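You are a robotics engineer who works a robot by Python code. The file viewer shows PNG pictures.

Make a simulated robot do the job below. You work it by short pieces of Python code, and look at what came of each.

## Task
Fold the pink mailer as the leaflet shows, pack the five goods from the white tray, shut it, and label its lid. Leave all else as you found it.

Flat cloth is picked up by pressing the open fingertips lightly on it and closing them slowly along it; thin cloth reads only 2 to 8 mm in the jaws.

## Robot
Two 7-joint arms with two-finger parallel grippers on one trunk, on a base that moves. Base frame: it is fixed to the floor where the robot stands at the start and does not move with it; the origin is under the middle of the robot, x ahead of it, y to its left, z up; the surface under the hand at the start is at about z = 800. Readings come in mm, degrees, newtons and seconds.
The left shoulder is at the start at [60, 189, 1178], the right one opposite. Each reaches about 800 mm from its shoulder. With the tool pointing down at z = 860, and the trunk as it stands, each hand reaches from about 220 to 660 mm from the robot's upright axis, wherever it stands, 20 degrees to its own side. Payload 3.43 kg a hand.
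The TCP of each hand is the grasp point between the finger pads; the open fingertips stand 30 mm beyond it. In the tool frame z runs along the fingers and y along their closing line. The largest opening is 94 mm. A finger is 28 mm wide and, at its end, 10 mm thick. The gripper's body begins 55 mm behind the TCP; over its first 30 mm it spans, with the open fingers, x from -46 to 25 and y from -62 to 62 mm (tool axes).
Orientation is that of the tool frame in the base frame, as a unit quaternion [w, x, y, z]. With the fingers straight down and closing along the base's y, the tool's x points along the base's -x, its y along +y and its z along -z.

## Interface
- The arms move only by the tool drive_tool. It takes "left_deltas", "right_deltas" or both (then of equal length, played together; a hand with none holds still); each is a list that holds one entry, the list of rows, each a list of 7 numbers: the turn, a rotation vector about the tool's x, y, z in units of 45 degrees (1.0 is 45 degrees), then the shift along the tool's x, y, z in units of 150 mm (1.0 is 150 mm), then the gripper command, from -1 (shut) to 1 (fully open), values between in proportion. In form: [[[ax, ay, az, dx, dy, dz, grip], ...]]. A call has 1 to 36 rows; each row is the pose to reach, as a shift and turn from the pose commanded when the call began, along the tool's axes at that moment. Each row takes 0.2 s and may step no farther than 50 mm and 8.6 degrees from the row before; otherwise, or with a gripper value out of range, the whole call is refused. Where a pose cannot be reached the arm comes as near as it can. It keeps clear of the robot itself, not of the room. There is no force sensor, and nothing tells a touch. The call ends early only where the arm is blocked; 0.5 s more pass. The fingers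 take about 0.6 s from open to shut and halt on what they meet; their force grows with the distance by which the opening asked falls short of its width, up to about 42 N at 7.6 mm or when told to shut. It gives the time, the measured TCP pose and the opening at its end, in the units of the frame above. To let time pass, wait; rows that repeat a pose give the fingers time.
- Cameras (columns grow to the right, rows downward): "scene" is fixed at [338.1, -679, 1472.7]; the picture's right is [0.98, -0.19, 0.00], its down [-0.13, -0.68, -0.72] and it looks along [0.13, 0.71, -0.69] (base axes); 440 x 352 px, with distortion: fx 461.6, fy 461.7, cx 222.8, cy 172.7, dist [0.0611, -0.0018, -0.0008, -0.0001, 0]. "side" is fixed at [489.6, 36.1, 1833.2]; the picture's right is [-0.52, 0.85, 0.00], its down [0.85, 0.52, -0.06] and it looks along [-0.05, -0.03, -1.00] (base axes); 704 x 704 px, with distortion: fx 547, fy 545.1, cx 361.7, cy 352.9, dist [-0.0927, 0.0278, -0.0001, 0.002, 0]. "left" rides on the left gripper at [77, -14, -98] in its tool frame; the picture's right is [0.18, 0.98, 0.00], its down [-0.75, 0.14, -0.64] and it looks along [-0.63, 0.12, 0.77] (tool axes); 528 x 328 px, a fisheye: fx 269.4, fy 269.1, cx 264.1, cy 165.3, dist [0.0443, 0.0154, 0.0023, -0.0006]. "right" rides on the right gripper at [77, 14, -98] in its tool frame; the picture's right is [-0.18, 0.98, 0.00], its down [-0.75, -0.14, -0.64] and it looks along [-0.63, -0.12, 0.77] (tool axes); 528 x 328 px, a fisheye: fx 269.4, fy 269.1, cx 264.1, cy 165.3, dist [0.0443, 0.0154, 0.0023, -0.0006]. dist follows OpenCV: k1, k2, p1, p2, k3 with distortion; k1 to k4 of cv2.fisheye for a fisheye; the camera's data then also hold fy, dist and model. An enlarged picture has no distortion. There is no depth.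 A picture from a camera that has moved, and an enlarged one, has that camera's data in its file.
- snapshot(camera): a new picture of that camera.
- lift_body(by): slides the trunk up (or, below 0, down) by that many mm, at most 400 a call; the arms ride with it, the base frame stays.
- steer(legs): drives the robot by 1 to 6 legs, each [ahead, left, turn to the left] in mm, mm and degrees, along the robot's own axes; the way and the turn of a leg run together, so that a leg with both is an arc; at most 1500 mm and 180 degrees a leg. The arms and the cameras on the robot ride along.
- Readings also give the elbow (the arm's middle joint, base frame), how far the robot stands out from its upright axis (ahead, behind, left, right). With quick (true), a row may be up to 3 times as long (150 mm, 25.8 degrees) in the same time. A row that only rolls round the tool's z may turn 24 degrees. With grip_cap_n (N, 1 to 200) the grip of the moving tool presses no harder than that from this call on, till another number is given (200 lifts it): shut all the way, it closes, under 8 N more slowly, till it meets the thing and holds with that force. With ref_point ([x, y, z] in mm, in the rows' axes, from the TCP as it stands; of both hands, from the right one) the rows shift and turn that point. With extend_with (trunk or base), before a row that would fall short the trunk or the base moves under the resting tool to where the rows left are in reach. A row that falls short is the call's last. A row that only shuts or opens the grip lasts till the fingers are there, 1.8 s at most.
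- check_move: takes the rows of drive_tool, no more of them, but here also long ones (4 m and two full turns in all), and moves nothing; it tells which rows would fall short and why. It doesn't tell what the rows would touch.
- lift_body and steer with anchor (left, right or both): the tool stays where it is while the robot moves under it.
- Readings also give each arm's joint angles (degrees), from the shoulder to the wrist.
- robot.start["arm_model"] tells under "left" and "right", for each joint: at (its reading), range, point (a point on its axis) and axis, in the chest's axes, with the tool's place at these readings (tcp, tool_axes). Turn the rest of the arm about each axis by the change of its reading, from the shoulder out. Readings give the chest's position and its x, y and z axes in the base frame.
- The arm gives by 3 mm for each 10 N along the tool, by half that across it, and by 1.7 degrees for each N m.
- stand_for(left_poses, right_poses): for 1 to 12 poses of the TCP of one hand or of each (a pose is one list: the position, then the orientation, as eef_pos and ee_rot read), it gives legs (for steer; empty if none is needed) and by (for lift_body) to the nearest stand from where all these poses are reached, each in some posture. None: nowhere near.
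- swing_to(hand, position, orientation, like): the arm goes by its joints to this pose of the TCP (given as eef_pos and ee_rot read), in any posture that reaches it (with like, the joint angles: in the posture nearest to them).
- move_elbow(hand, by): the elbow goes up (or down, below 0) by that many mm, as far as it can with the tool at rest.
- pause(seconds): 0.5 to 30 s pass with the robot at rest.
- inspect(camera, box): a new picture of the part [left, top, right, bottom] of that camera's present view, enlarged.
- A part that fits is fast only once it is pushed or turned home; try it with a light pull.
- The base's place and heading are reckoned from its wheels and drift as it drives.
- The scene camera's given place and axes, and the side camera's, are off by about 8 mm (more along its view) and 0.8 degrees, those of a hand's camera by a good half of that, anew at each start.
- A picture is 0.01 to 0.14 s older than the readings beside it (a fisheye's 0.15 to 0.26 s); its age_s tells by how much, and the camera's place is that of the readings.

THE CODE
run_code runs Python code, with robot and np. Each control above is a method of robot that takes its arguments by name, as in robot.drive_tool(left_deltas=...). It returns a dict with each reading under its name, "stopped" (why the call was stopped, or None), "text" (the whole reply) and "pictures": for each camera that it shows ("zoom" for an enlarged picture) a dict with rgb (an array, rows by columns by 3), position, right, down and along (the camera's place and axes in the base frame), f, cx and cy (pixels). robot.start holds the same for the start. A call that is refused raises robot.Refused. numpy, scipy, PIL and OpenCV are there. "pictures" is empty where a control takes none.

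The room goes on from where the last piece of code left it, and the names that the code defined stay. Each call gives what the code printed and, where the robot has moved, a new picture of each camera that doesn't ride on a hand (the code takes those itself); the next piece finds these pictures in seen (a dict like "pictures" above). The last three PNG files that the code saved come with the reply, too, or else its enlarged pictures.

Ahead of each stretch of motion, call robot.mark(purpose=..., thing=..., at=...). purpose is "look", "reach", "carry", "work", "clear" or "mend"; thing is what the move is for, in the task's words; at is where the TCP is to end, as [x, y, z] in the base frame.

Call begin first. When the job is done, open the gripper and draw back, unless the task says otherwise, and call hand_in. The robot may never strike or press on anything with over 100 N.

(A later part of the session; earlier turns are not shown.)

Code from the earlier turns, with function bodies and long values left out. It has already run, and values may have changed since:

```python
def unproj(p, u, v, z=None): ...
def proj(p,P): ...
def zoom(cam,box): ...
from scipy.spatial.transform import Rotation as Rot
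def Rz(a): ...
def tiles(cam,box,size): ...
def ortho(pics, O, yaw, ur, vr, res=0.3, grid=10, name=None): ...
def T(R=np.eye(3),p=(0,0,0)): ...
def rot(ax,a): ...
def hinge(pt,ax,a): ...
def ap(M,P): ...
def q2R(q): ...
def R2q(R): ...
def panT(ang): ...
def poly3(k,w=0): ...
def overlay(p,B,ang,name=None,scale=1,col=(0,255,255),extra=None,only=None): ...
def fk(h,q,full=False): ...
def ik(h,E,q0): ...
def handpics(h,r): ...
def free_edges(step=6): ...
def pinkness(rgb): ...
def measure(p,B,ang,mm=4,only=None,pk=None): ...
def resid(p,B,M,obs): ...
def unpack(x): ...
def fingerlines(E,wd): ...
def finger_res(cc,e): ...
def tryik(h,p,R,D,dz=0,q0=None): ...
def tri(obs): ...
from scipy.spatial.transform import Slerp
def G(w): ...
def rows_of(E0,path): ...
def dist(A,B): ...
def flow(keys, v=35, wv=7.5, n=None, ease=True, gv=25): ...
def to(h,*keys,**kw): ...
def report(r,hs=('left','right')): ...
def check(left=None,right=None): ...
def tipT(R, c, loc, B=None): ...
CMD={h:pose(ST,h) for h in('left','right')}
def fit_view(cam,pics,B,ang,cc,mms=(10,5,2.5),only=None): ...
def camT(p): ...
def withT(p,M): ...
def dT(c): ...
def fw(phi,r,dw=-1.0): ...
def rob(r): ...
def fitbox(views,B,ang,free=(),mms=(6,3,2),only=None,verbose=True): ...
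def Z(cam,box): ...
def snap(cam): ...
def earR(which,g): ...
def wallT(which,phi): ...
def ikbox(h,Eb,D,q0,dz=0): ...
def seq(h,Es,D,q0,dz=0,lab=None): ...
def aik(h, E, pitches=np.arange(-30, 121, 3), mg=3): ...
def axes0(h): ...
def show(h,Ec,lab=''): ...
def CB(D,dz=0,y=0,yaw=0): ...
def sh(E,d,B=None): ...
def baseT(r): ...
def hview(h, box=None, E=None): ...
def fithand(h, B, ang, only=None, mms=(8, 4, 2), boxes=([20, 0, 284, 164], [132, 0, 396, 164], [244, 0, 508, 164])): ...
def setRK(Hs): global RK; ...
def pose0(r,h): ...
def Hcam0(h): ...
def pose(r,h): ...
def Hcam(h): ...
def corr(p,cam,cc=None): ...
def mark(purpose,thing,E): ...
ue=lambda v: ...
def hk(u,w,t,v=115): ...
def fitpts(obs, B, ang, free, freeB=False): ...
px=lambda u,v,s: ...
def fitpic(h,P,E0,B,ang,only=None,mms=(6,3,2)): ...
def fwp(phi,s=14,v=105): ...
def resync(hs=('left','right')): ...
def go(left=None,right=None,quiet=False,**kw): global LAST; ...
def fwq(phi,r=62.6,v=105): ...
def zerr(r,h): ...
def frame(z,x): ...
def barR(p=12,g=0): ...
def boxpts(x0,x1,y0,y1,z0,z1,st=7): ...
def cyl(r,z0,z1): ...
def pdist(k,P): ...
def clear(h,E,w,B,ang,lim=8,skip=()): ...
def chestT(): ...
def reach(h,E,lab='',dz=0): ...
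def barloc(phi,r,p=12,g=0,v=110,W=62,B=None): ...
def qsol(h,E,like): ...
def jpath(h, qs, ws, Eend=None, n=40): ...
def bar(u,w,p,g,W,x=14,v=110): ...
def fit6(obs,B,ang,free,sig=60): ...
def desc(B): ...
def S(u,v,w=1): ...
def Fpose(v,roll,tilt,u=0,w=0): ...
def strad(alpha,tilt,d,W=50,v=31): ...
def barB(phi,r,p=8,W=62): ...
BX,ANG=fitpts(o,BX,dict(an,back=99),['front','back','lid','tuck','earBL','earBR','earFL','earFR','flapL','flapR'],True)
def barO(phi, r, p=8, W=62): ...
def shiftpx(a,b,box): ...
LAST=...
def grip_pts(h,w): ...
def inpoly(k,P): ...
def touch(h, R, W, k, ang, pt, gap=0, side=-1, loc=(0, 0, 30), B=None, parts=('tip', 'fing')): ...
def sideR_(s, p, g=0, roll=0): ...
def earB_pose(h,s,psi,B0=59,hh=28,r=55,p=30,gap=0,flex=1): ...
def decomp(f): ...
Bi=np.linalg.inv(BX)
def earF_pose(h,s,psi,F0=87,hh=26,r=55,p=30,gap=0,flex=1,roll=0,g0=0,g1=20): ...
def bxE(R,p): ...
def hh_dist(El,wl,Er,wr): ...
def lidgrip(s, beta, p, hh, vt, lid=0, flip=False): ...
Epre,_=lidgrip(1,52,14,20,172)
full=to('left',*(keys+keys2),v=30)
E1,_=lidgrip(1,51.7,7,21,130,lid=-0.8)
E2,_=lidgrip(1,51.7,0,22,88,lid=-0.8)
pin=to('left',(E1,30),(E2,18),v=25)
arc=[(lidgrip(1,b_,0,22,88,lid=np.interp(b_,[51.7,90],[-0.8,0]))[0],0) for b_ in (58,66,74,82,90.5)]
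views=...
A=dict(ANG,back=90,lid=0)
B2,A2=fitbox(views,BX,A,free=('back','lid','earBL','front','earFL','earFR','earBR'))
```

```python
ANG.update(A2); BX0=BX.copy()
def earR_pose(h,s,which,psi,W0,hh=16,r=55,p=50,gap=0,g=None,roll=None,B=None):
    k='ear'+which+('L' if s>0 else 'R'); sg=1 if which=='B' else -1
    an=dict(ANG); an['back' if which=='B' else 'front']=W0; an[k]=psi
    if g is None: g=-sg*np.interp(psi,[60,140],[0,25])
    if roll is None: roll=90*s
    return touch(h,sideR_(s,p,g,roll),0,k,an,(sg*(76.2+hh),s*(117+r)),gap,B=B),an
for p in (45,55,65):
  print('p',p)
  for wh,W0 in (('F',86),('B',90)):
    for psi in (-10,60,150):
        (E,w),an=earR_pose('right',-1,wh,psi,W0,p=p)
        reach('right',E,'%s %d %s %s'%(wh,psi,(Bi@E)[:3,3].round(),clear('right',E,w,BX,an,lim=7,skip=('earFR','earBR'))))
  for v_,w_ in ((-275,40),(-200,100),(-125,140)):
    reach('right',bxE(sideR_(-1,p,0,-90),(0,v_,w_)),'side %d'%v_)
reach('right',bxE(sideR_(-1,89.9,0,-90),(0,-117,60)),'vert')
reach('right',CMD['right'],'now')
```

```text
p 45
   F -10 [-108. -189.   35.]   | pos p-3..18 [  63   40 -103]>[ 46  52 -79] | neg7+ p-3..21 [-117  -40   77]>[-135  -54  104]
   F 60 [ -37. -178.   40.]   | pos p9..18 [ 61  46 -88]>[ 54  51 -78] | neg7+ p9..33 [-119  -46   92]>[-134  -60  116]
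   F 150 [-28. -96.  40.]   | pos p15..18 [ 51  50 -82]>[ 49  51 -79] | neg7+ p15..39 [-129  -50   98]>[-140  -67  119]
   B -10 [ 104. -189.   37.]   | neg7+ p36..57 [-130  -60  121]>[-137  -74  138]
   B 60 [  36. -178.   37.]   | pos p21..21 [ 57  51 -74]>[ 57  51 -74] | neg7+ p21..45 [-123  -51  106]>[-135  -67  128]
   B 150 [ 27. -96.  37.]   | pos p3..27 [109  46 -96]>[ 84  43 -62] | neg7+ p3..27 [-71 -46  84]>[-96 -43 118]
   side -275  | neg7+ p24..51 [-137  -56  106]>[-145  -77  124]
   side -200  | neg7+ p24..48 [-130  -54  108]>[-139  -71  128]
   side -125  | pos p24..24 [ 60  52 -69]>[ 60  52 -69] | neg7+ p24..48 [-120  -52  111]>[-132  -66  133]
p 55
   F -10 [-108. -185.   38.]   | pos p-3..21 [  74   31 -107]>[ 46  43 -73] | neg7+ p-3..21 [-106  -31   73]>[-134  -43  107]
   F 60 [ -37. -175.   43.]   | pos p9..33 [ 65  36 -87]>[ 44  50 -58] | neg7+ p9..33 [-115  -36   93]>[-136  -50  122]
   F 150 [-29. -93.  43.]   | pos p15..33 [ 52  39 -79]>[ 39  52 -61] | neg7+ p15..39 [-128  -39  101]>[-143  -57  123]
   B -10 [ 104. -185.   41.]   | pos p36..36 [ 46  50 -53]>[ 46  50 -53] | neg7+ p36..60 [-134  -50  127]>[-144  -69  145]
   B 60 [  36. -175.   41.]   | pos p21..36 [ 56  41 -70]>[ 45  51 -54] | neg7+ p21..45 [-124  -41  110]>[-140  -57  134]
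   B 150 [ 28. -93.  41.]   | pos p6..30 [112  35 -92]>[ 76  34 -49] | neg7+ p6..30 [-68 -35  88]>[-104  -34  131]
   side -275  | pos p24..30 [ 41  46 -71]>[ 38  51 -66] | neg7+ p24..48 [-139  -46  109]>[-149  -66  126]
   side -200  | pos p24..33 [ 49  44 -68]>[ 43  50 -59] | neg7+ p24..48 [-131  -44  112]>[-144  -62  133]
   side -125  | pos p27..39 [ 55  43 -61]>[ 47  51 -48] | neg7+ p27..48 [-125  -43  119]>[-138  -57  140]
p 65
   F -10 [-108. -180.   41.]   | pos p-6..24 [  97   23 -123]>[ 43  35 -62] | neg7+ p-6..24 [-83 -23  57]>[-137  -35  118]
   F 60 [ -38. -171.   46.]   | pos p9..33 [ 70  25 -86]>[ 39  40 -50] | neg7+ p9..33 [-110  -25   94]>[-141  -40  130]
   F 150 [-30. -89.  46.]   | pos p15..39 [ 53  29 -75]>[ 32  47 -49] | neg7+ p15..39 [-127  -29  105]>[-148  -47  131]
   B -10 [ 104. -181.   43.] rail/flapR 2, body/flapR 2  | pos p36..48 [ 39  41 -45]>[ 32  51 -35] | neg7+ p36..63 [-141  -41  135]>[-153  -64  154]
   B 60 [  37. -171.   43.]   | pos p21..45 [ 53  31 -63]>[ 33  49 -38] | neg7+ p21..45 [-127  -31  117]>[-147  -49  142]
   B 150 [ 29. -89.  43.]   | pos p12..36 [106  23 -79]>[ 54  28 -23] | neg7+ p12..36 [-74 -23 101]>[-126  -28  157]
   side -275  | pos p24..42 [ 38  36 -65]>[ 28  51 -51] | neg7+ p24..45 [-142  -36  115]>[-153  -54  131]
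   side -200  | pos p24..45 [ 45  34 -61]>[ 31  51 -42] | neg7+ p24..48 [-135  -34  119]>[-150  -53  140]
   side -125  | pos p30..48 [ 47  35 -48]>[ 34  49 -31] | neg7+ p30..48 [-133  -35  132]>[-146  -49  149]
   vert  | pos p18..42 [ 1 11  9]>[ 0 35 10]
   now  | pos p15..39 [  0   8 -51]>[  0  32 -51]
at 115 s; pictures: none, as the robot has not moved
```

```python
ER0=CMD['right'].copy()
R60=sideR_(-1,60,0,-90)
pre=earR_pose('right',-1,'F',-10,84,p=60,gap=10)[0]
print((Bi@pre[0])[:3,3].round())
Rmid=Slerp([0,1],Rot.from_matrix([ (Bi@ER0)[:3,:3],R60]))
k1=[(sh(ER0,(0,0,14)),50),(sh(ER0,(-4,-3,60)),50),(sh(ER0,(-8,-15,100)),50),(bxE(Rmid(0.3).as_matrix(),(-95,-60,130)),30),(bxE(Rmid(0.75).as_matrix(),(-125,-145,105)),5),(bxE(R60,(-128,-180,62)),0),pre]
p1=to('right',*k1,v=38,wv=8)
for E,w in p1: print((Bi@E)[:3,3].round(),round(w),clear('right',E,w,BX,ANG,lim=8), hh_dist(CMD['left'],6,E,w)[0])
arcF=[]
for psi in (-10,5,20,35,50,70,90,110,130,150):
    W0=np.interp(psi,[-10,30,90,150],[84,89,88,87])
    (E,w),an=earR_pose('right',-1,'F',psi,W0,p=60); arcF.append((E,w))
    print(psi,(Bi@E)[:3,3].round(),clear('right',E,w,BX,an,lim=8))
pa=flow([p1[-1]]+arcF,v=16)
check(right=p1); check(right=p1+pa)
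```

```text
[-120. -180.   37.]
[-67.  34.  44.] 50 fing+/front 4 85.7
[-70.  31.  79.] 50  93.6
[-73.  22. 118.] 50  108.7
[-78.   7. 125.] 46  123.7
[-83. -15. 128.] 41  145.7
[-89. -39. 130.] 35  168.8
[-95. -60. 130.] 30  186.7
[-101.  -78.  129.] 25  204.5
[-107.  -94.  126.] 21  223.3
[-113. -110.  121.] 17  239.0
[-119. -124.  116.] 12  252.5
[-123. -138.  109.] 8  266.3
[-126. -151.  102.] 4  278.8
[-130. -164.   91.] 3  290.8
[-130. -176.   75.] 1  301.0
[-125. -181.   53.] 0  302.8
[-120. -180.   37.] 0 tip-/table 8 299.7
-10 [-110. -182.   39.] tip+/earFR 3, fing+/earFR 0, tip-/earFR 3, fing-/earFR 1
5 [ -91. -188.   41.] tip+/earFR 2, fing+/earFR 0, tip-/earFR 3, fing-/earFR 2
20 [ -74. -190.   42.] tip+/earFR 0, fing+/earFR 2, tip-/earFR 3, fing-/earFR 6
35 [ -59. -187.   42.] tip+/earFR 0, fing+/earFR 5, tip-/earFR 5
50 [ -45. -180.   43.] tip+/earFR 0, fing+/earFR 8, tip-/earFR 7
70 [ -29. -165.   43.] tip+/earFR 0
90 [ -19. -144.   44.] tip+/earFR 0
110 [ -17. -123.   44.] tip+/earFR 0
130 [ -20. -106.   44.] tip+/earFR 0
150 [-29. -91.  44.] tip+/earFR 0, tip-/earFR 7
17 rows: right hand would fall short: row 14, 15, 16 (row 14: the arm would meet the robot's body; short by 11.0 mm and 5.0 degrees; another posture of the arm reaches the last pose; with extend_with the robot looks for a place from which the rows are in reach)
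30 rows: right hand would fall short: row 14, 15, 16 (row 14: the arm would meet the robot's body; short by 11.0 mm and 5.0 degrees; another posture of the arm reaches the last pose; with extend_with the robot looks for a place from which the rows are in reach)
at 115 s; pictures: scene, side
```

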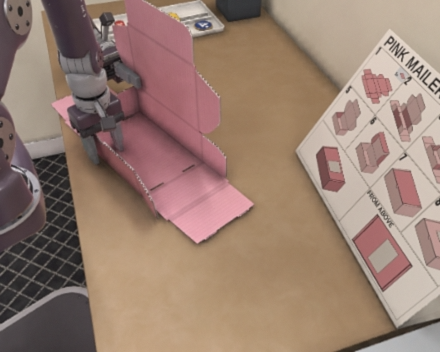

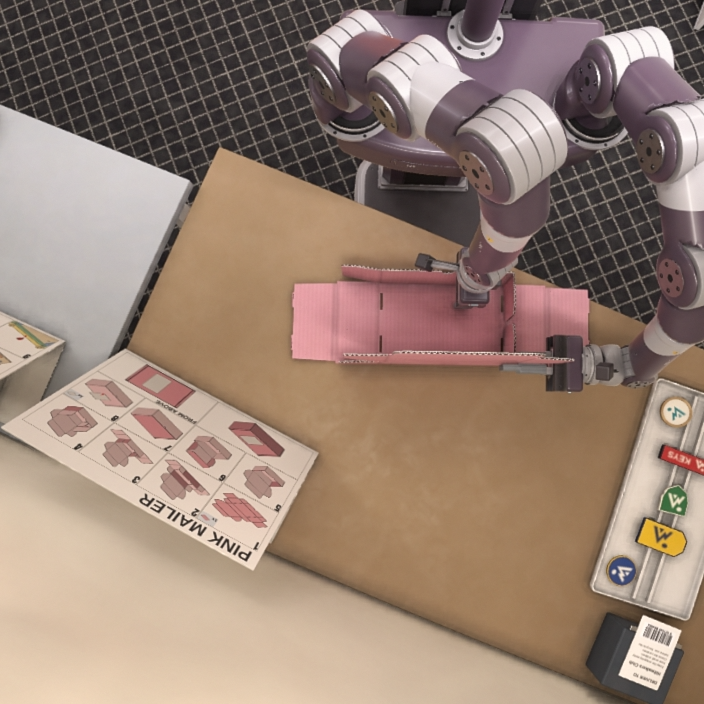

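```python
RR=-140
R60=sideR_(-1,60,0,RR)
pre=earR_pose('right',-1,'F',-10,84,p=60,gap=10,roll=RR,hh=18)[0]
print((Bi@pre[0])[:3,3].round())
Rmid=Slerp([0,1],Rot.from_matrix([ (Bi@ER0)[:3,:3],R60]))
k1=[(sh(ER0,(0,0,14)),50),(sh(ER0,(-4,-3,60)),50),(sh(ER0,(-8,-15,100)),50),(bxE(Rmid(0.3).as_matrix(),(-95,-60,130)),30),(bxE(Rmid(0.75).as_matrix(),(-122,-145,108)),5),(bxE(R60,(-127,-180,65)),0),pre]
p1=to('right',*k1,v=38,wv=8)
for E,w in p1: print((Bi@E)[:3,3].round(),round(w),clear('right',E,w,BX,ANG,lim=8), hh_dist(CMD['left'],6,E,w)[0])
arcF=[]
for psi in (-10,5,20,35,50,70,90,110,130,150):
    W0=np.interp(psi,[-10,30,90,150],[84,89,88,87])
    (E,w),an=earR_pose('right',-1,'F',psi,W0,p=60,roll=RR,hh=18); arcF.append((E,w))
    print(psi,(Bi@E)[:3,3].round(),clear('right',E,w,BX,an,lim=8))
pa=flow([p1[-1]]+arcF,v=16)
check(right=p1+pa)
```

```text
[-126. -179.   39.]
[-67.  34.  45.] 50 fing+/front 4 85.9
[-70.  31.  82.] 50  94.6
[-74.  21. 121.] 50  109.8
[-81.  -7. 127.] 42  135.9
[-92. -49. 130.] 33  176.6
[-102.  -82.  128.] 24  210.7
[-113. -114.  121.] 15  242.6
[-121. -142.  110.] 6  270.1
[-126. -169.   88.] 2  295.5
[-127. -180.   55.] 0  307.0
[-126. -179.   39.] 0 tip-/table 5 308.8
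-10 [-116. -181.   40.] tip-/table 6, tip-/earFR 7, fing-/earFR 0
5 [ -95. -189.   43.] tip-/earFR 4, fing-/earFR 0
20 [ -75. -190.   44.] tip+/earFR 5, tip-/earFR 0, fing-/earFR 3
35 [ -59. -187.   44.] tip+/earFR 3, tip-/earFR 0
50 [ -44. -179.   45.] tip+/earFR 1, tip-/earFR 0
70 [ -29. -165.   45.] tip+/earFR 0, tip-/earFR 2
90 [ -19. -148.   46.] tip+/earFR 0, tip-/earFR 4
110 [ -16. -127.   46.] tip+/earFR 0, tip-/earFR 6
130 [ -20. -107.   46.] tip+/earFR 0, tip-/earFR 8
150 [-33. -89.  46.] tip+/earFR 0
24 rows: every row is in reach
at 115 s; pictures: scene, side
```

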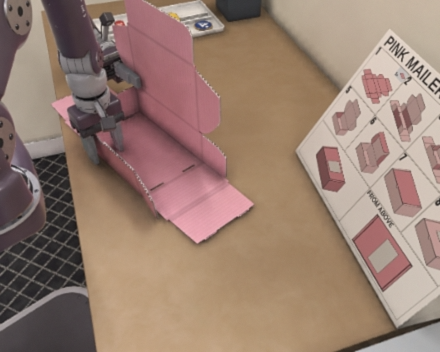

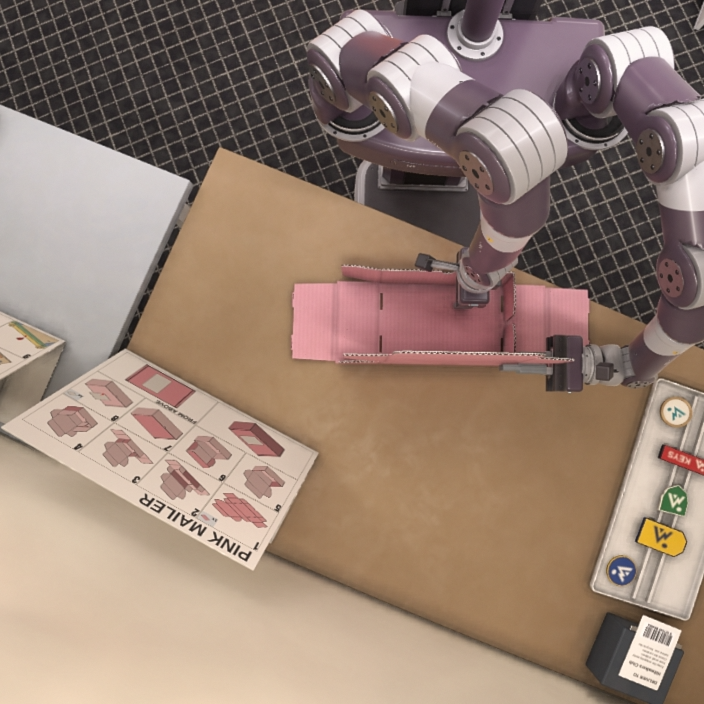

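```python
pre=earR_pose('right',-1,'F',-10,84,p=60,gap=10,roll=RR,hh=22)[0]
k1[-1]=pre
p1=[(ER0,50)]+to('right',*k1,v=32,wv=8)
EL0=CMD['left'].copy()
mark('reach','front-right ear of the pink mailer',pre[0])
go(left=[(sh(EL0,(0,0,-1)),0),(sh(EL0,(0,0,-2)),0)],right=p1)
views=[Z('side',[320,230,460,370]),Z('side',[440,230,580,370]),Z('side',[280,280,420,420]),Z('side',[460,280,600,420]),Z('scene',[100,0,270,136]),Z('scene',[100,110,270,246])]
B2,A2=fitbox(views,BX,ANG,free=('back','lid','earBL','front','earFL','earFR','earBR'))
print((np.linalg.inv(BX)@B2).round(3)[:3])
overlay(Z('side',[280,190,620,530]),B2,A2,'b.png'); overlay(snap('right'),B2,A2,'a.png',2)
```

```text
left box [ 76.3 116.1  99.5] err [ 1.  -1.9  2.8] rot [ 0.2 -0.2 -0.4] w 6.2 q [  16   62   32   67 -106  -95 -163]
right box [-126.4 -181.    42.8] err [-0.1 -1.6 -0.1] rot [-0.1 -0.4  0.1] w 0.0 q [  29   27   38  124   77   27 -158]
t 118.4 chest z 1118.9 stopped None
fit [310.46 103.9   29.84  89.52   0.5   88.06  83.88  89.3  -10.18  -0.88] n 481 med 0.34
[[ 1.   -0.    0.   -0.71]
 [ 0.    1.    0.   -1.21]
 [ 0.    0.    1.    0.  ]]
at 118 s; pictures: scene, side, b.png, a.png
```

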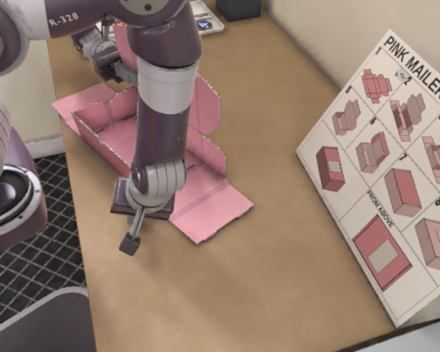

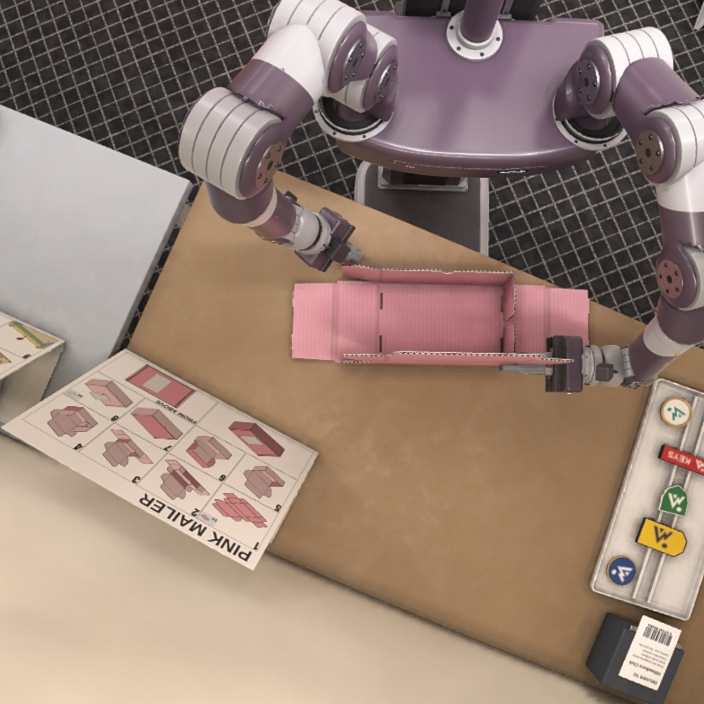

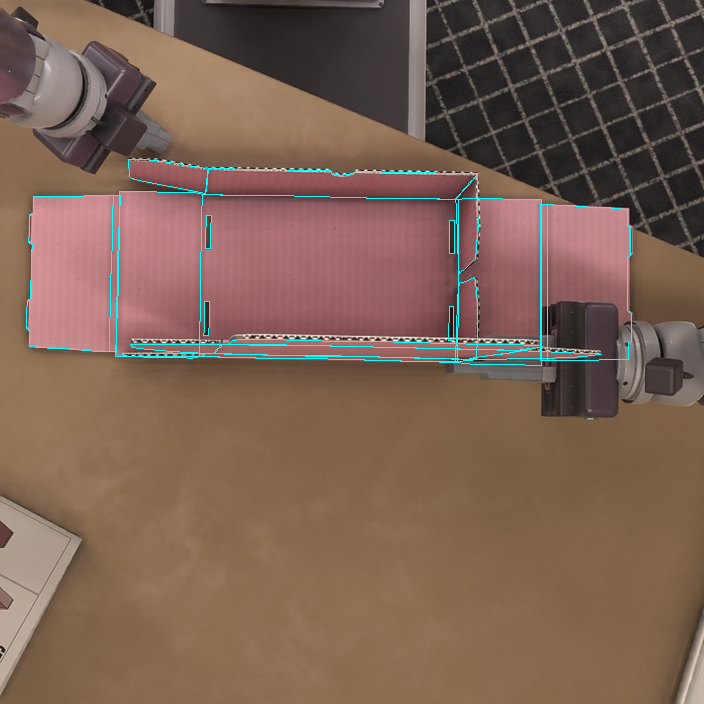

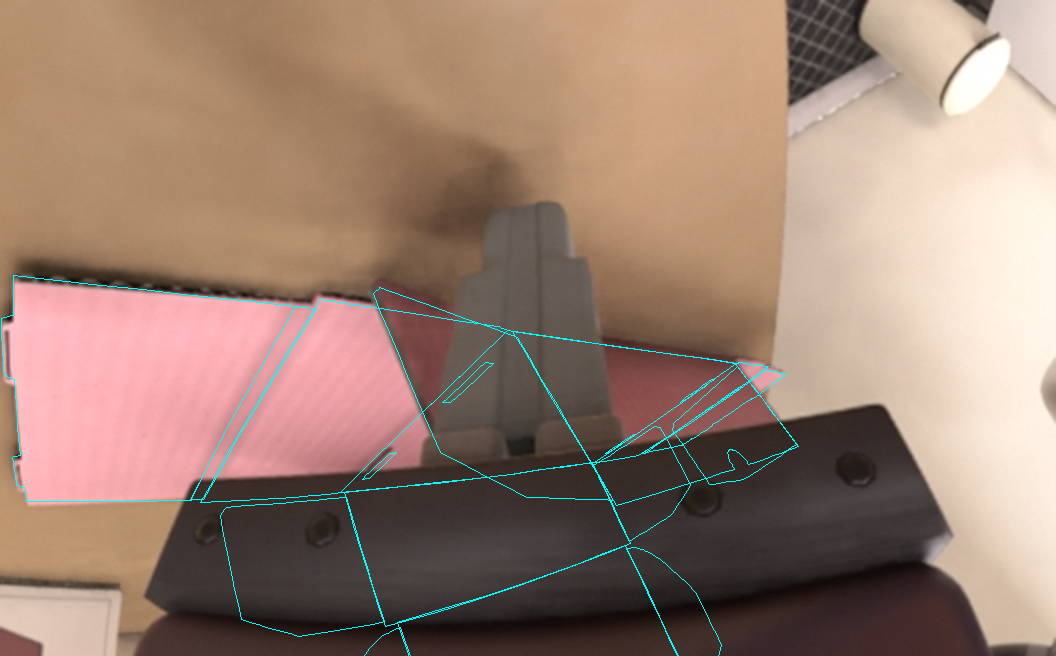

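```python
ANG.update(A2)
arcF=[]
for psi in (-10,5,20,35,50,70,90,110,130,150):
    W0=np.interp(psi,[-10,30,90,150],[84,89,88,87])
    (E,w),an=earR_pose('right',-1,'F',psi,W0,p=60,roll=RR,hh=np.interp(psi,[0,50],[22,18])); arcF.append((E,w))
mark('work','front-right ear of the pink mailer',arcF[-1][0])
go(right=to('right',*arcF,v=16))
def boxviews(): return [Z('side',[320,230,460,370]),Z('side',[440,230,580,370]),Z('side',[280,280,420,420]),Z('side',[460,280,600,420]),Z('scene',[30,30,200,166]),Z('scene',[100,110,270,246])]
B2,A2=fitbox(boxviews(),BX,dict(ANG,earFR=150),free=('back','lid','front','earFR'))
print((np.linalg.inv(BX)@B2).round(3)[:3])
overlay(Z('side',[300,200,500,400]),B2,A2,'b.png'); overlay(snap('right'),B2,A2,'a.png',2)
```

```text
left box [ 76.2 115.7  99.4] err [ 0.9 -2.3  2.7] rot [ 0.1 -0.2 -0.3] w 6.2 q [  16   62   32   67 -106  -95 -163]
right box [-30.6 -88.6  45.9] err [ 2.1  0.4 -0.1] rot [-0.1 -0.3 -0.1] w 0.0 q [   1   40   20  111   53   34 -127]
t 122.1 chest z 1118.8 stopped None
fit [302.64 104.23  26.75  89.73   0.07  88.04 149.37] n 383 med 0.48
[[ 1.    0.05  0.   -7.33]
 [-0.05  1.    0.    2.97]
 [ 0.    0.    1.    0.  ]]
at 122 s; pictures: scene, side, b.png, a.png
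```

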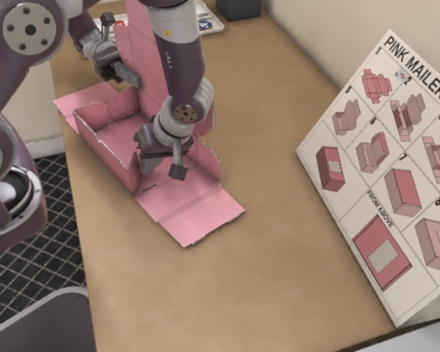

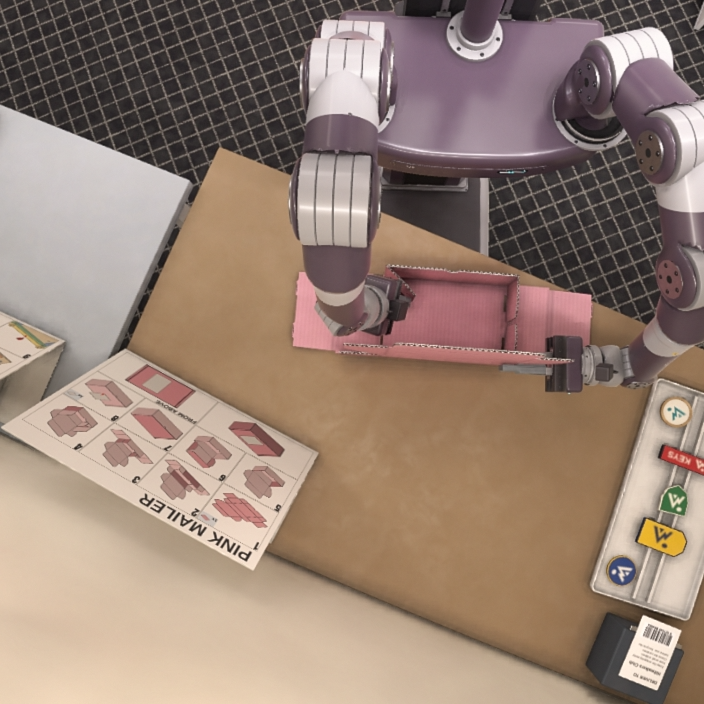

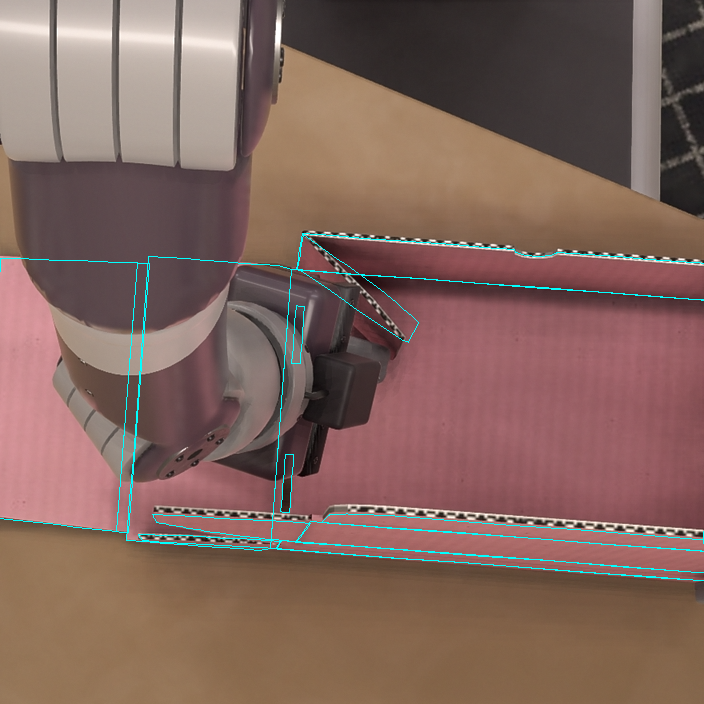

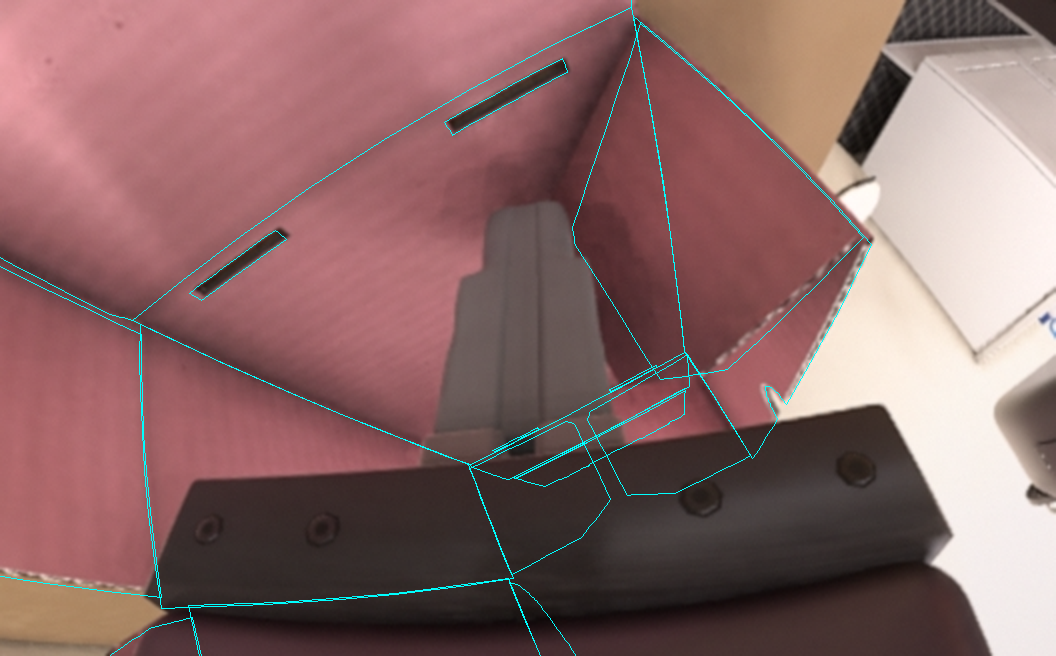

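```python
v=[Z('side',[350,240,450,340]),Z('side',[440,230,580,370]),Z('side',[280,280,420,420]),Z('side',[460,280,600,420]),Z('scene',[30,30,200,166]),Z('scene',[100,110,270,246])]
B2,A2=fitbox(v,B2,dict(A2,earFR=136),free=('back','lid','front','earFR'),mms=(3,2))
Bi2=np.linalg.inv(B2)
for psi in (130,136,142,150):
    (E,w),an=earR_pose('right',-1,'F',psi,88,p=60,roll=RR,hh=18,B=B2)
    print(psi,(Bi2@E)[:3,3].round(1),clear('right',pose(LAST,'right'),0,B2,dict(A2,earFR=psi),lim=10))
print((Bi2@pose(LAST,'right'))[:3,3])
overlay(v[0],B2,A2,'b.png'); overlay(snap('right'),B2,A2,'a.png',2); overlay(snap('left'),B2,A2,'c.png',2)
```

```text
fit [302.75 104.26  26.79  89.76   0.05  87.96 135.66] n 350 med 0.54
130 [ -19.6 -106.7   45.8] tip+/earFR -1, fing+/earFR 1, tip-/earFR -0, fing-/earFR 10, wrist/flapR 1
136 [ -22.3 -100.9   45.7] tip+/earFR -1, fing+/earFR 7, tip-/earFR 4, wrist/flapR 1
142 [-25.9 -95.5  45.6] tip+/earFR 4, wrist/flapR 1
150 [-32.3 -89.   45.3] wrist/flapR 1
[-18.58 -92.62  45.86]
at 122 s; pictures: b.png, a.png, c.png
```

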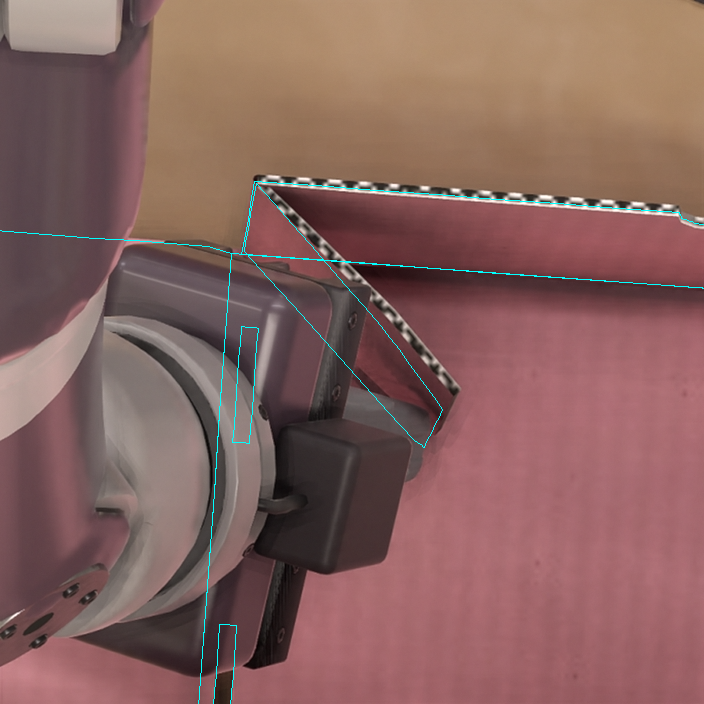

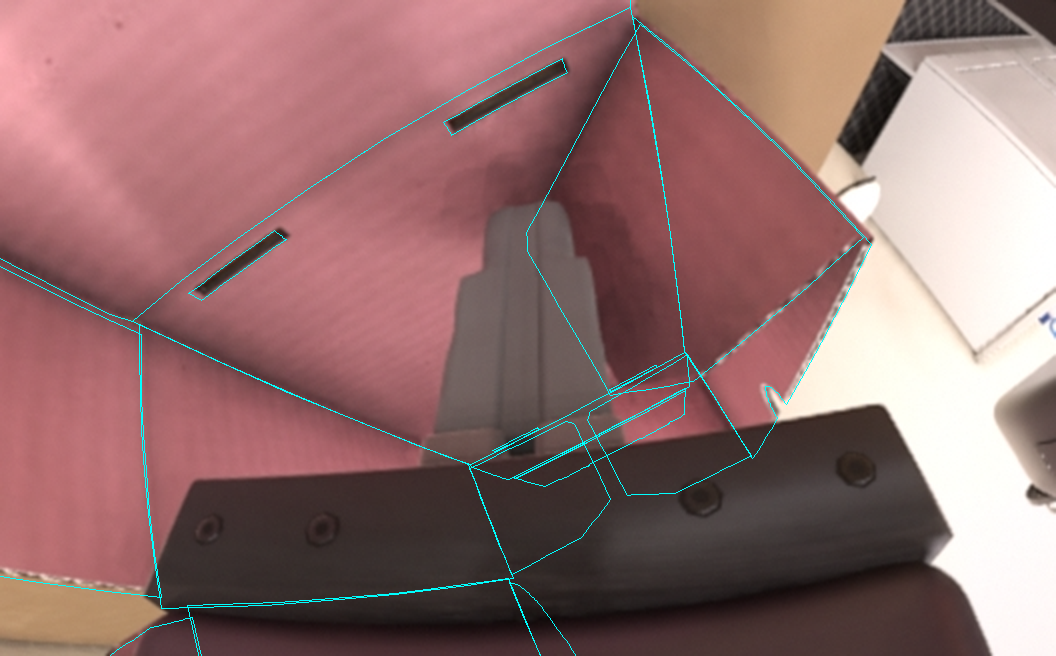

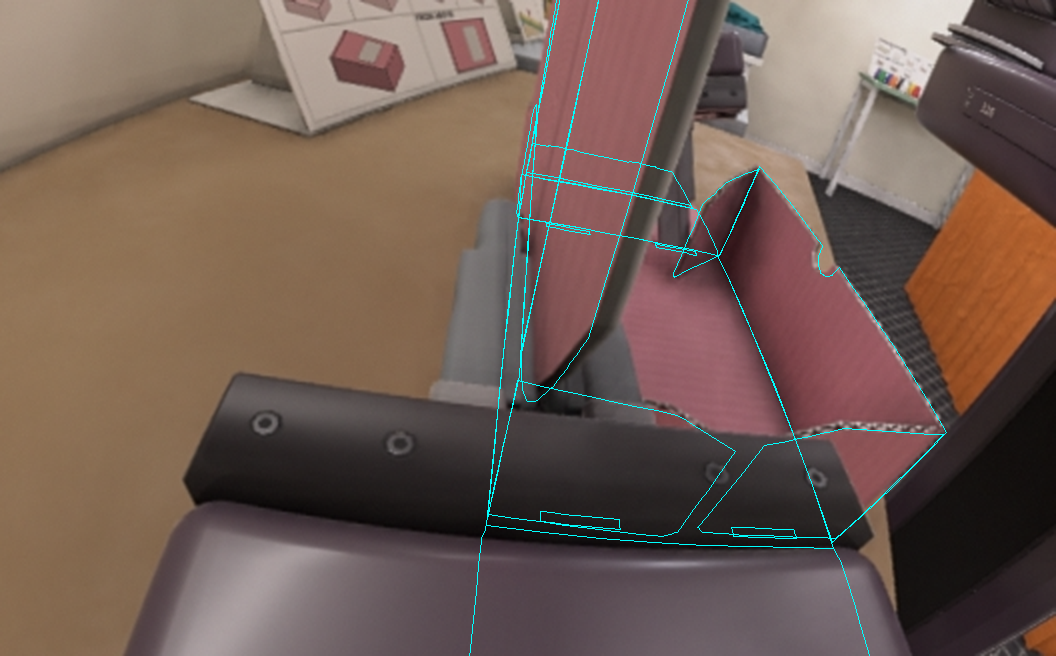

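```python
BX=B2.copy(); Bi=np.linalg.inv(BX); ANG.update(A2)
ks=[earR_pose('right',-1,'F',psi,88,p=60,roll=RR,hh=18,r=rr,g=g)[0] for psi,rr,g in ((144,59,24),(152,58,22))]
print([clear('right',E,0,BX,dict(ANG,earFR=152),lim=8) for E,w in ks])
mark('work','front-right ear of the pink mailer',ks[-1][0])
go(right=to('right',*ks,v=8))
B2,A2=fitbox([Z('side',[350,240,450,340]),Z('side',[440,230,580,370]),Z('side',[280,280,420,420]),Z('side',[460,280,600,420]),Z('scene',[30,30,200,166]),Z('scene',[100,110,270,246])],BX,dict(ANG,earFR=150),free=('back','lid','front','earFR'),mms=(4,2))
print((Bi@B2).round(3)[:3])
overlay(Z('side',[350,240,450,340]),B2,A2,'b.png')
```

```text
['', 'tip+/earFR 0, fing+/earFR 8']
left box [ 77.4 117.   99.4] err [ 1.  -2.2  2.7] rot [ 0.2 -0.3 -0.4] w 6.2 q [  16   62   32   67 -106  -95 -163]
right box [-33.5 -84.7  45. ] err [ 0.3  0.3 -0.3] rot [-0.3 -0.2 -0. ] w 0.0 q [   0   37   24  114   63   32 -131]
t 123.2 chest z 1118.9 stopped None
fit [301.46 104.32  26.28  89.76   0.03  84.67 150.  ] n 363 med 0.53
[[ 1.    0.01  0.   -1.13]
 [-0.01  1.    0.    0.64]
 [ 0.    0.    1.    0.  ]]
at 123 s; pictures: scene, side, b.png
```

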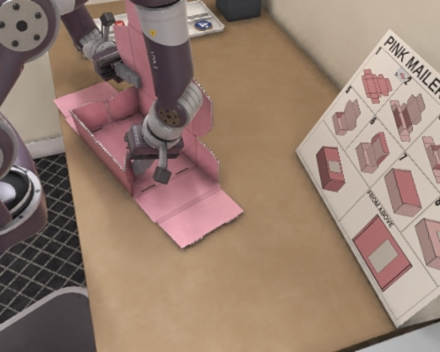

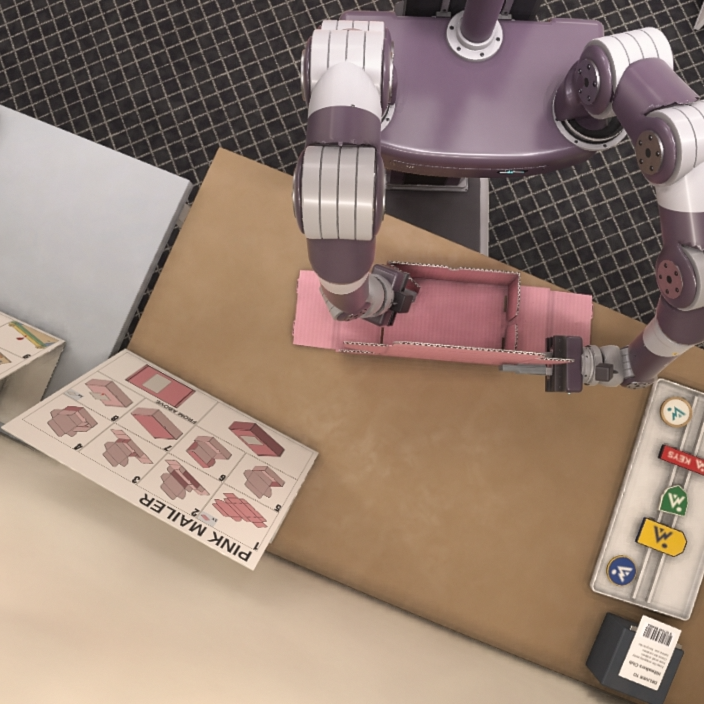

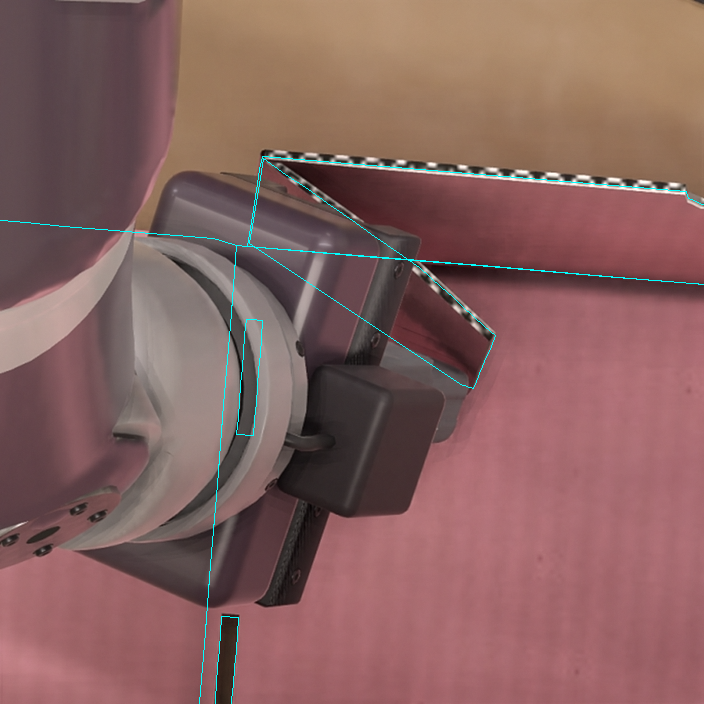

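```python
BX=B2.copy(); Bi=np.linalg.inv(BX); ANG.update(A2); ANG['earFR']=89
def yawed(B,deg,piv=(76,105,0)): return B@hinge(piv,(0,0,1),deg)
print((Bi@yawed(BX,5))[:3,3])
rel=[earR_pose('right',-1,'F',psi,86,p=60,roll=RR,hh=18,g=g)[0] for psi,g in ((135,18),(120,14),(105,10))]+[earR_pose('right',-1,'F',90,86,p=60,roll=RR+5,hh=20,gap=3,g=5)[0]]
preB=earR_pose('right',-1,'B',-1,90,p=57,gap=10,roll=-100,hh=22,r=58)[0]
print((Bi@preB[0])[:3,3].round())
k2=rel+[(bxE(sideR_(-1,59,0,-125),(0,-190,48)),0),(bxE(sideR_(-1,58,0,-112),(50,-226,48)),0),(bxE(sideR_(-1,57,0,-102),(105,-226,46)),0),(bxE(sideR_(-1,57,0,-100),(118,-204,44)),0),preB]
p2=to('right',*k2,v=30)
for E,w in p2: print((Bi@E)[:3,3].round(),round(w),clear('right',E,w,BX,ANG,lim=10))
arcB=[]
for psi in (-1,15,30,50,70,90,110,130,150):
    Bq=yawed(BX,np.interp(psi,[90,150],[0,4.5]))
    (E,w),an=earR_pose('right',-1,'B',psi,90,p=np.interp(psi,[0,60],[57,60]),roll=np.interp(psi,[0,150],[-100,-90]),hh=22,r=np.interp(psi,[0,50],[58,55]),B=Bq); arcB.append((E,w))
    print(psi,(Bi@E)[:3,3].round(),clear('right',E,w,Bq,an,lim=10))
pa=flow([p2[-1]]+arcB,v=16)
check(right=p2+pa)
```

```text
[ 9.44 -6.22  0.  ]
[ 105. -191.   47.]
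[ -25. -101.   47.] 0 tip+/earFR 5, fing+/earFR -1, tip-/earFR 2, fing-/earFR -1
[ -18. -128.   48.] 0 tip+/earFR -1, fing+/earFR -1, tip-/earFR -1, fing-/earFR -1
[ -20. -144.   49.] 0 tip+/earFR -1, fing+/earFR 7, tip-/earFR 0
[ -20. -158.   50.] 0 tip+/earFR 9
[ -10. -178.   48.] 0 
[   6. -196.   48.] 0 
[  29. -213.   48.] 0 
[  54. -228.   48.] 0 
[  86. -232.   47.] 0 
[ 107. -223.   46.] 0 
[ 116. -199.   45.] 0 
[ 105. -191.   47.] 0 
-1 [  95. -191.   47.] tip+/earBR 2, fing+/earBR 0, tip-/earBR 3, fing-/earBR 3
15 [  79. -193.   47.] tip+/earBR 0, fing+/earBR 2, tip-/earBR 4, fing-/earBR 8
30 [  63. -190.   48.] tip+/earBR 0, fing+/earBR 5, tip-/earBR 6, rail/flapR 10
50 [  45. -180.   48.] tip+/earBR 0, fing+/earBR 8, tip-/earBR 8
70 [  28. -164.   48.] tip+/earBR 0, fing+/earBR 10, tip-/earBR 8
90 [  19. -143.   48.] tip+/earBR 0, tip-/earBR 9
110 [  22. -125.   48.] tip+/earFR 10, tip+/earBR 0, fing+/earFR 9, tip-/earFR 9, tip-/earBR 9, fing-/earFR 9
130 [  31. -109.   48.] tip+/earBR 0, tip-/earBR 8, fing-/earFR 6
150 [ 44. -94.  48.] tip+/earBR 0, fing+/earBR 9, tip-/earBR 7
24 rows: every row is in reach
at 123 s; pictures: scene, side
```

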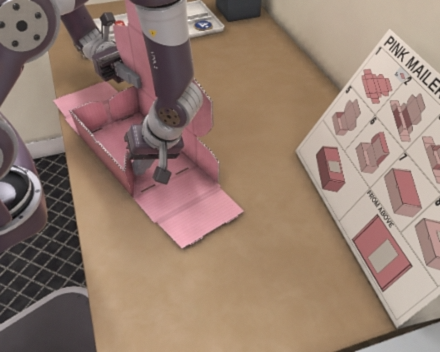

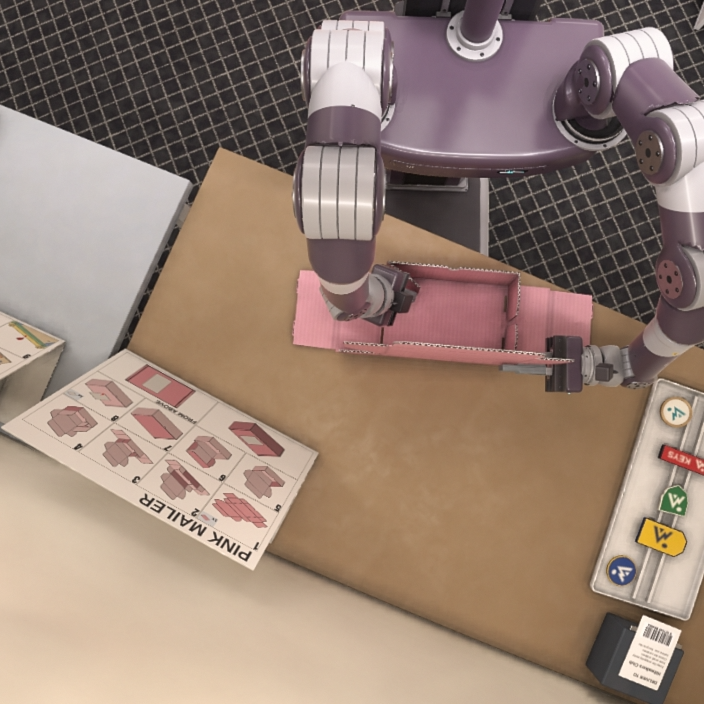

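```python
mark('work','front-right ear of the pink mailer',CMD['right'])
r=robot.pause(seconds=6)
mark('reach','back-right ear of the pink mailer',preB[0])
go(right=p2)
B2,A2=fitbox(boxviews(),BX,ANG,free=('back','lid','front','earFR','earBR'))
print((Bi@B2).round(3)[:3])
overlay(Z('side',[280,220,480,420]),B2,A2,'b.png'); overlay(snap('right'),B2,A2,'a.png',2)
```

```text
left box [ 77.6 116.9  99.4] err [ 1.2 -2.4  2.7] rot [ 0.2 -0.2 -0.2] w 6.2 q [  16   62   32   67 -106  -95 -163]
right box [ 106.2 -190.5   47.6] err [0.8 0.4 0.4] rot [-0.2  0.1 -0.2] w 0.0 q [ 18  53   8  95  49  44 -67]
t 132.2 chest z 1119.0 stopped None
fit [301.09 104.34  26.15  89.88  -0.14  82.78  89.    -1.25] n 397 med 0.38
[[ 1.    0.    0.   -0.32]
 [-0.    1.    0.    0.18]
 [ 0.    0.    1.    0.  ]]
at 132 s; pictures: scene, side, b.png, a.png
```

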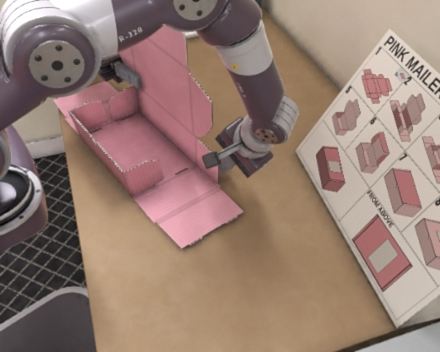

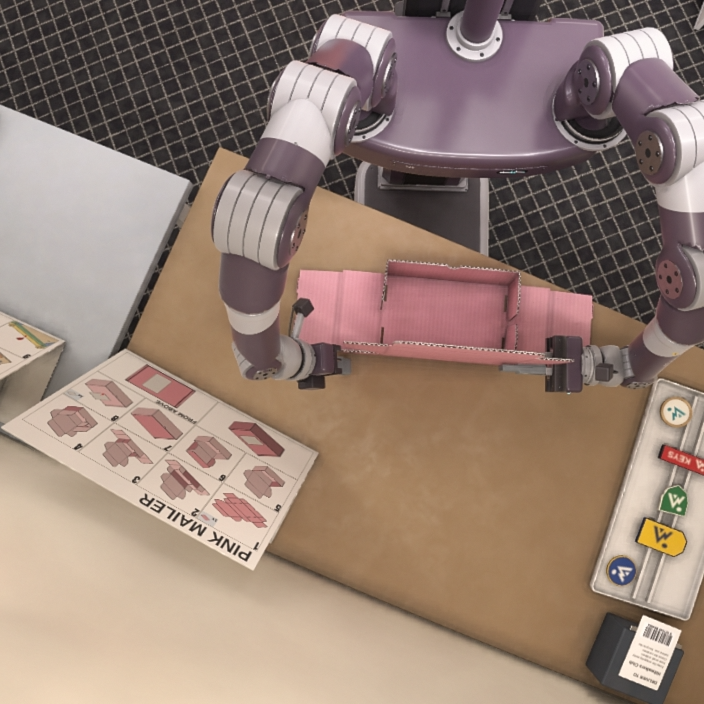

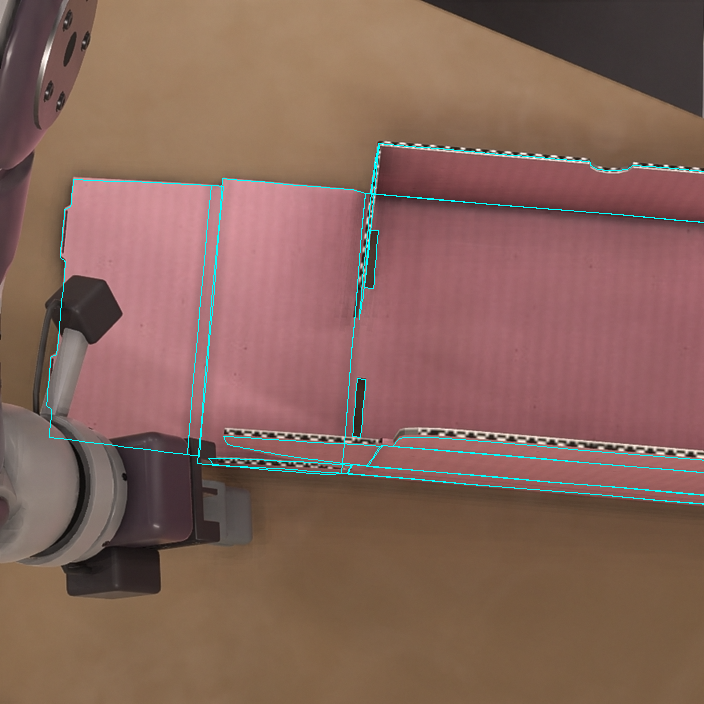

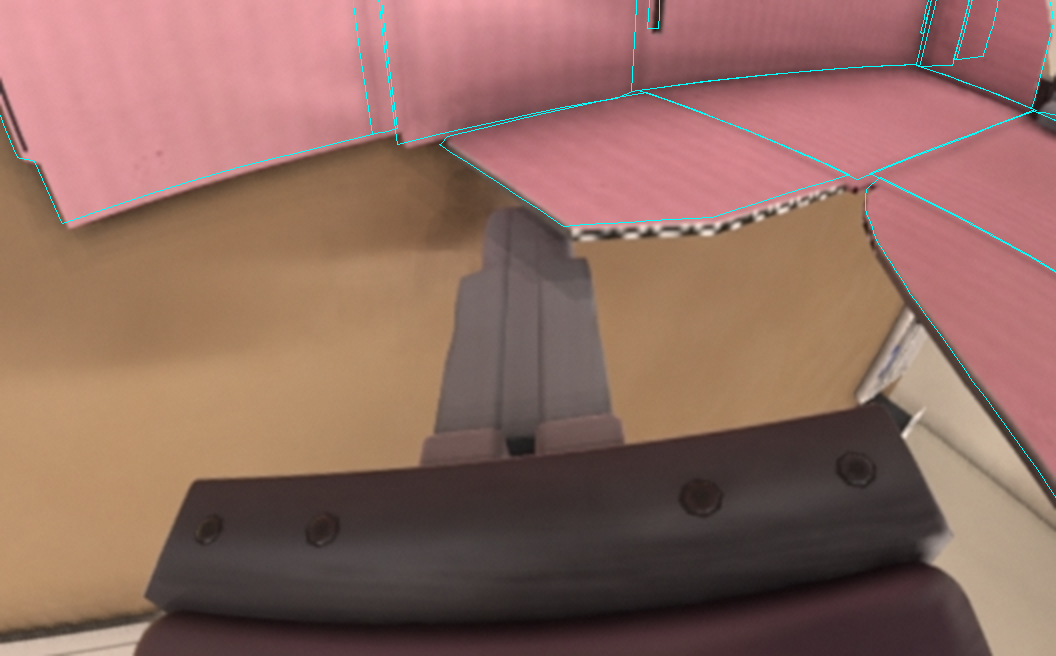

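```python
BX=B2.copy(); Bi=np.linalg.inv(BX); ANG.update(A2)
arcB=[]
for psi in (-1,15,30,50,70,90,110,130,150):
    Bq=yawed(BX,np.interp(psi,[90,150],[0,4.5]))
    (E,w),an=earR_pose('right',-1,'B',psi,90,p=np.interp(psi,[0,60],[57,60]),roll=np.interp(psi,[0,150],[-100,-90]),hh=22,r=np.interp(psi,[0,50,110,150],[57,53,50,53]),B=Bq); arcB.append((E,w))
mark('work','back-right ear of the pink mailer',arcB[-1][0])
go(right=to('right',*arcB,v=16))
B2,A2=fitbox(boxviews(),yawed(BX,3.5),dict(ANG,earBR=150),free=('back','lid','front','earFR','earBR'),mms=(10,6,3,2))
print((Bi@B2).round(3)[:3])
overlay(Z('side',[280,220,480,420]),B2,A2,'b.png'); overlay(snap('right'),B2,A2,'a.png',2)
```

```text
left box [ 77.9 119.5  98.3] err [1.4 0.2 1.6] rot [-0.1 -0.1 -0. ] w 6.5 q [  17   62   32   67 -106  -95 -163]
right box [ 45.  -94.9  47.8] err [ 0.2  0.9 -0.2] rot [ 0.  -0.1 -0.1] w 0.0 q [  3  34  28 112 102  28 -78]
t 134.7 chest z 1119.0 stopped None
fit [320.96 103.61  34.8   85.81   4.82  81.43 105.75 130.49] n 305 med 0.51
[[ 0.99 -0.15  0.   17.52]
 [ 0.15  0.99  0.   -9.41]
 [ 0.    0.    1.    0.  ]]
at 135 s; pictures: scene, side, b.png, a.png
```

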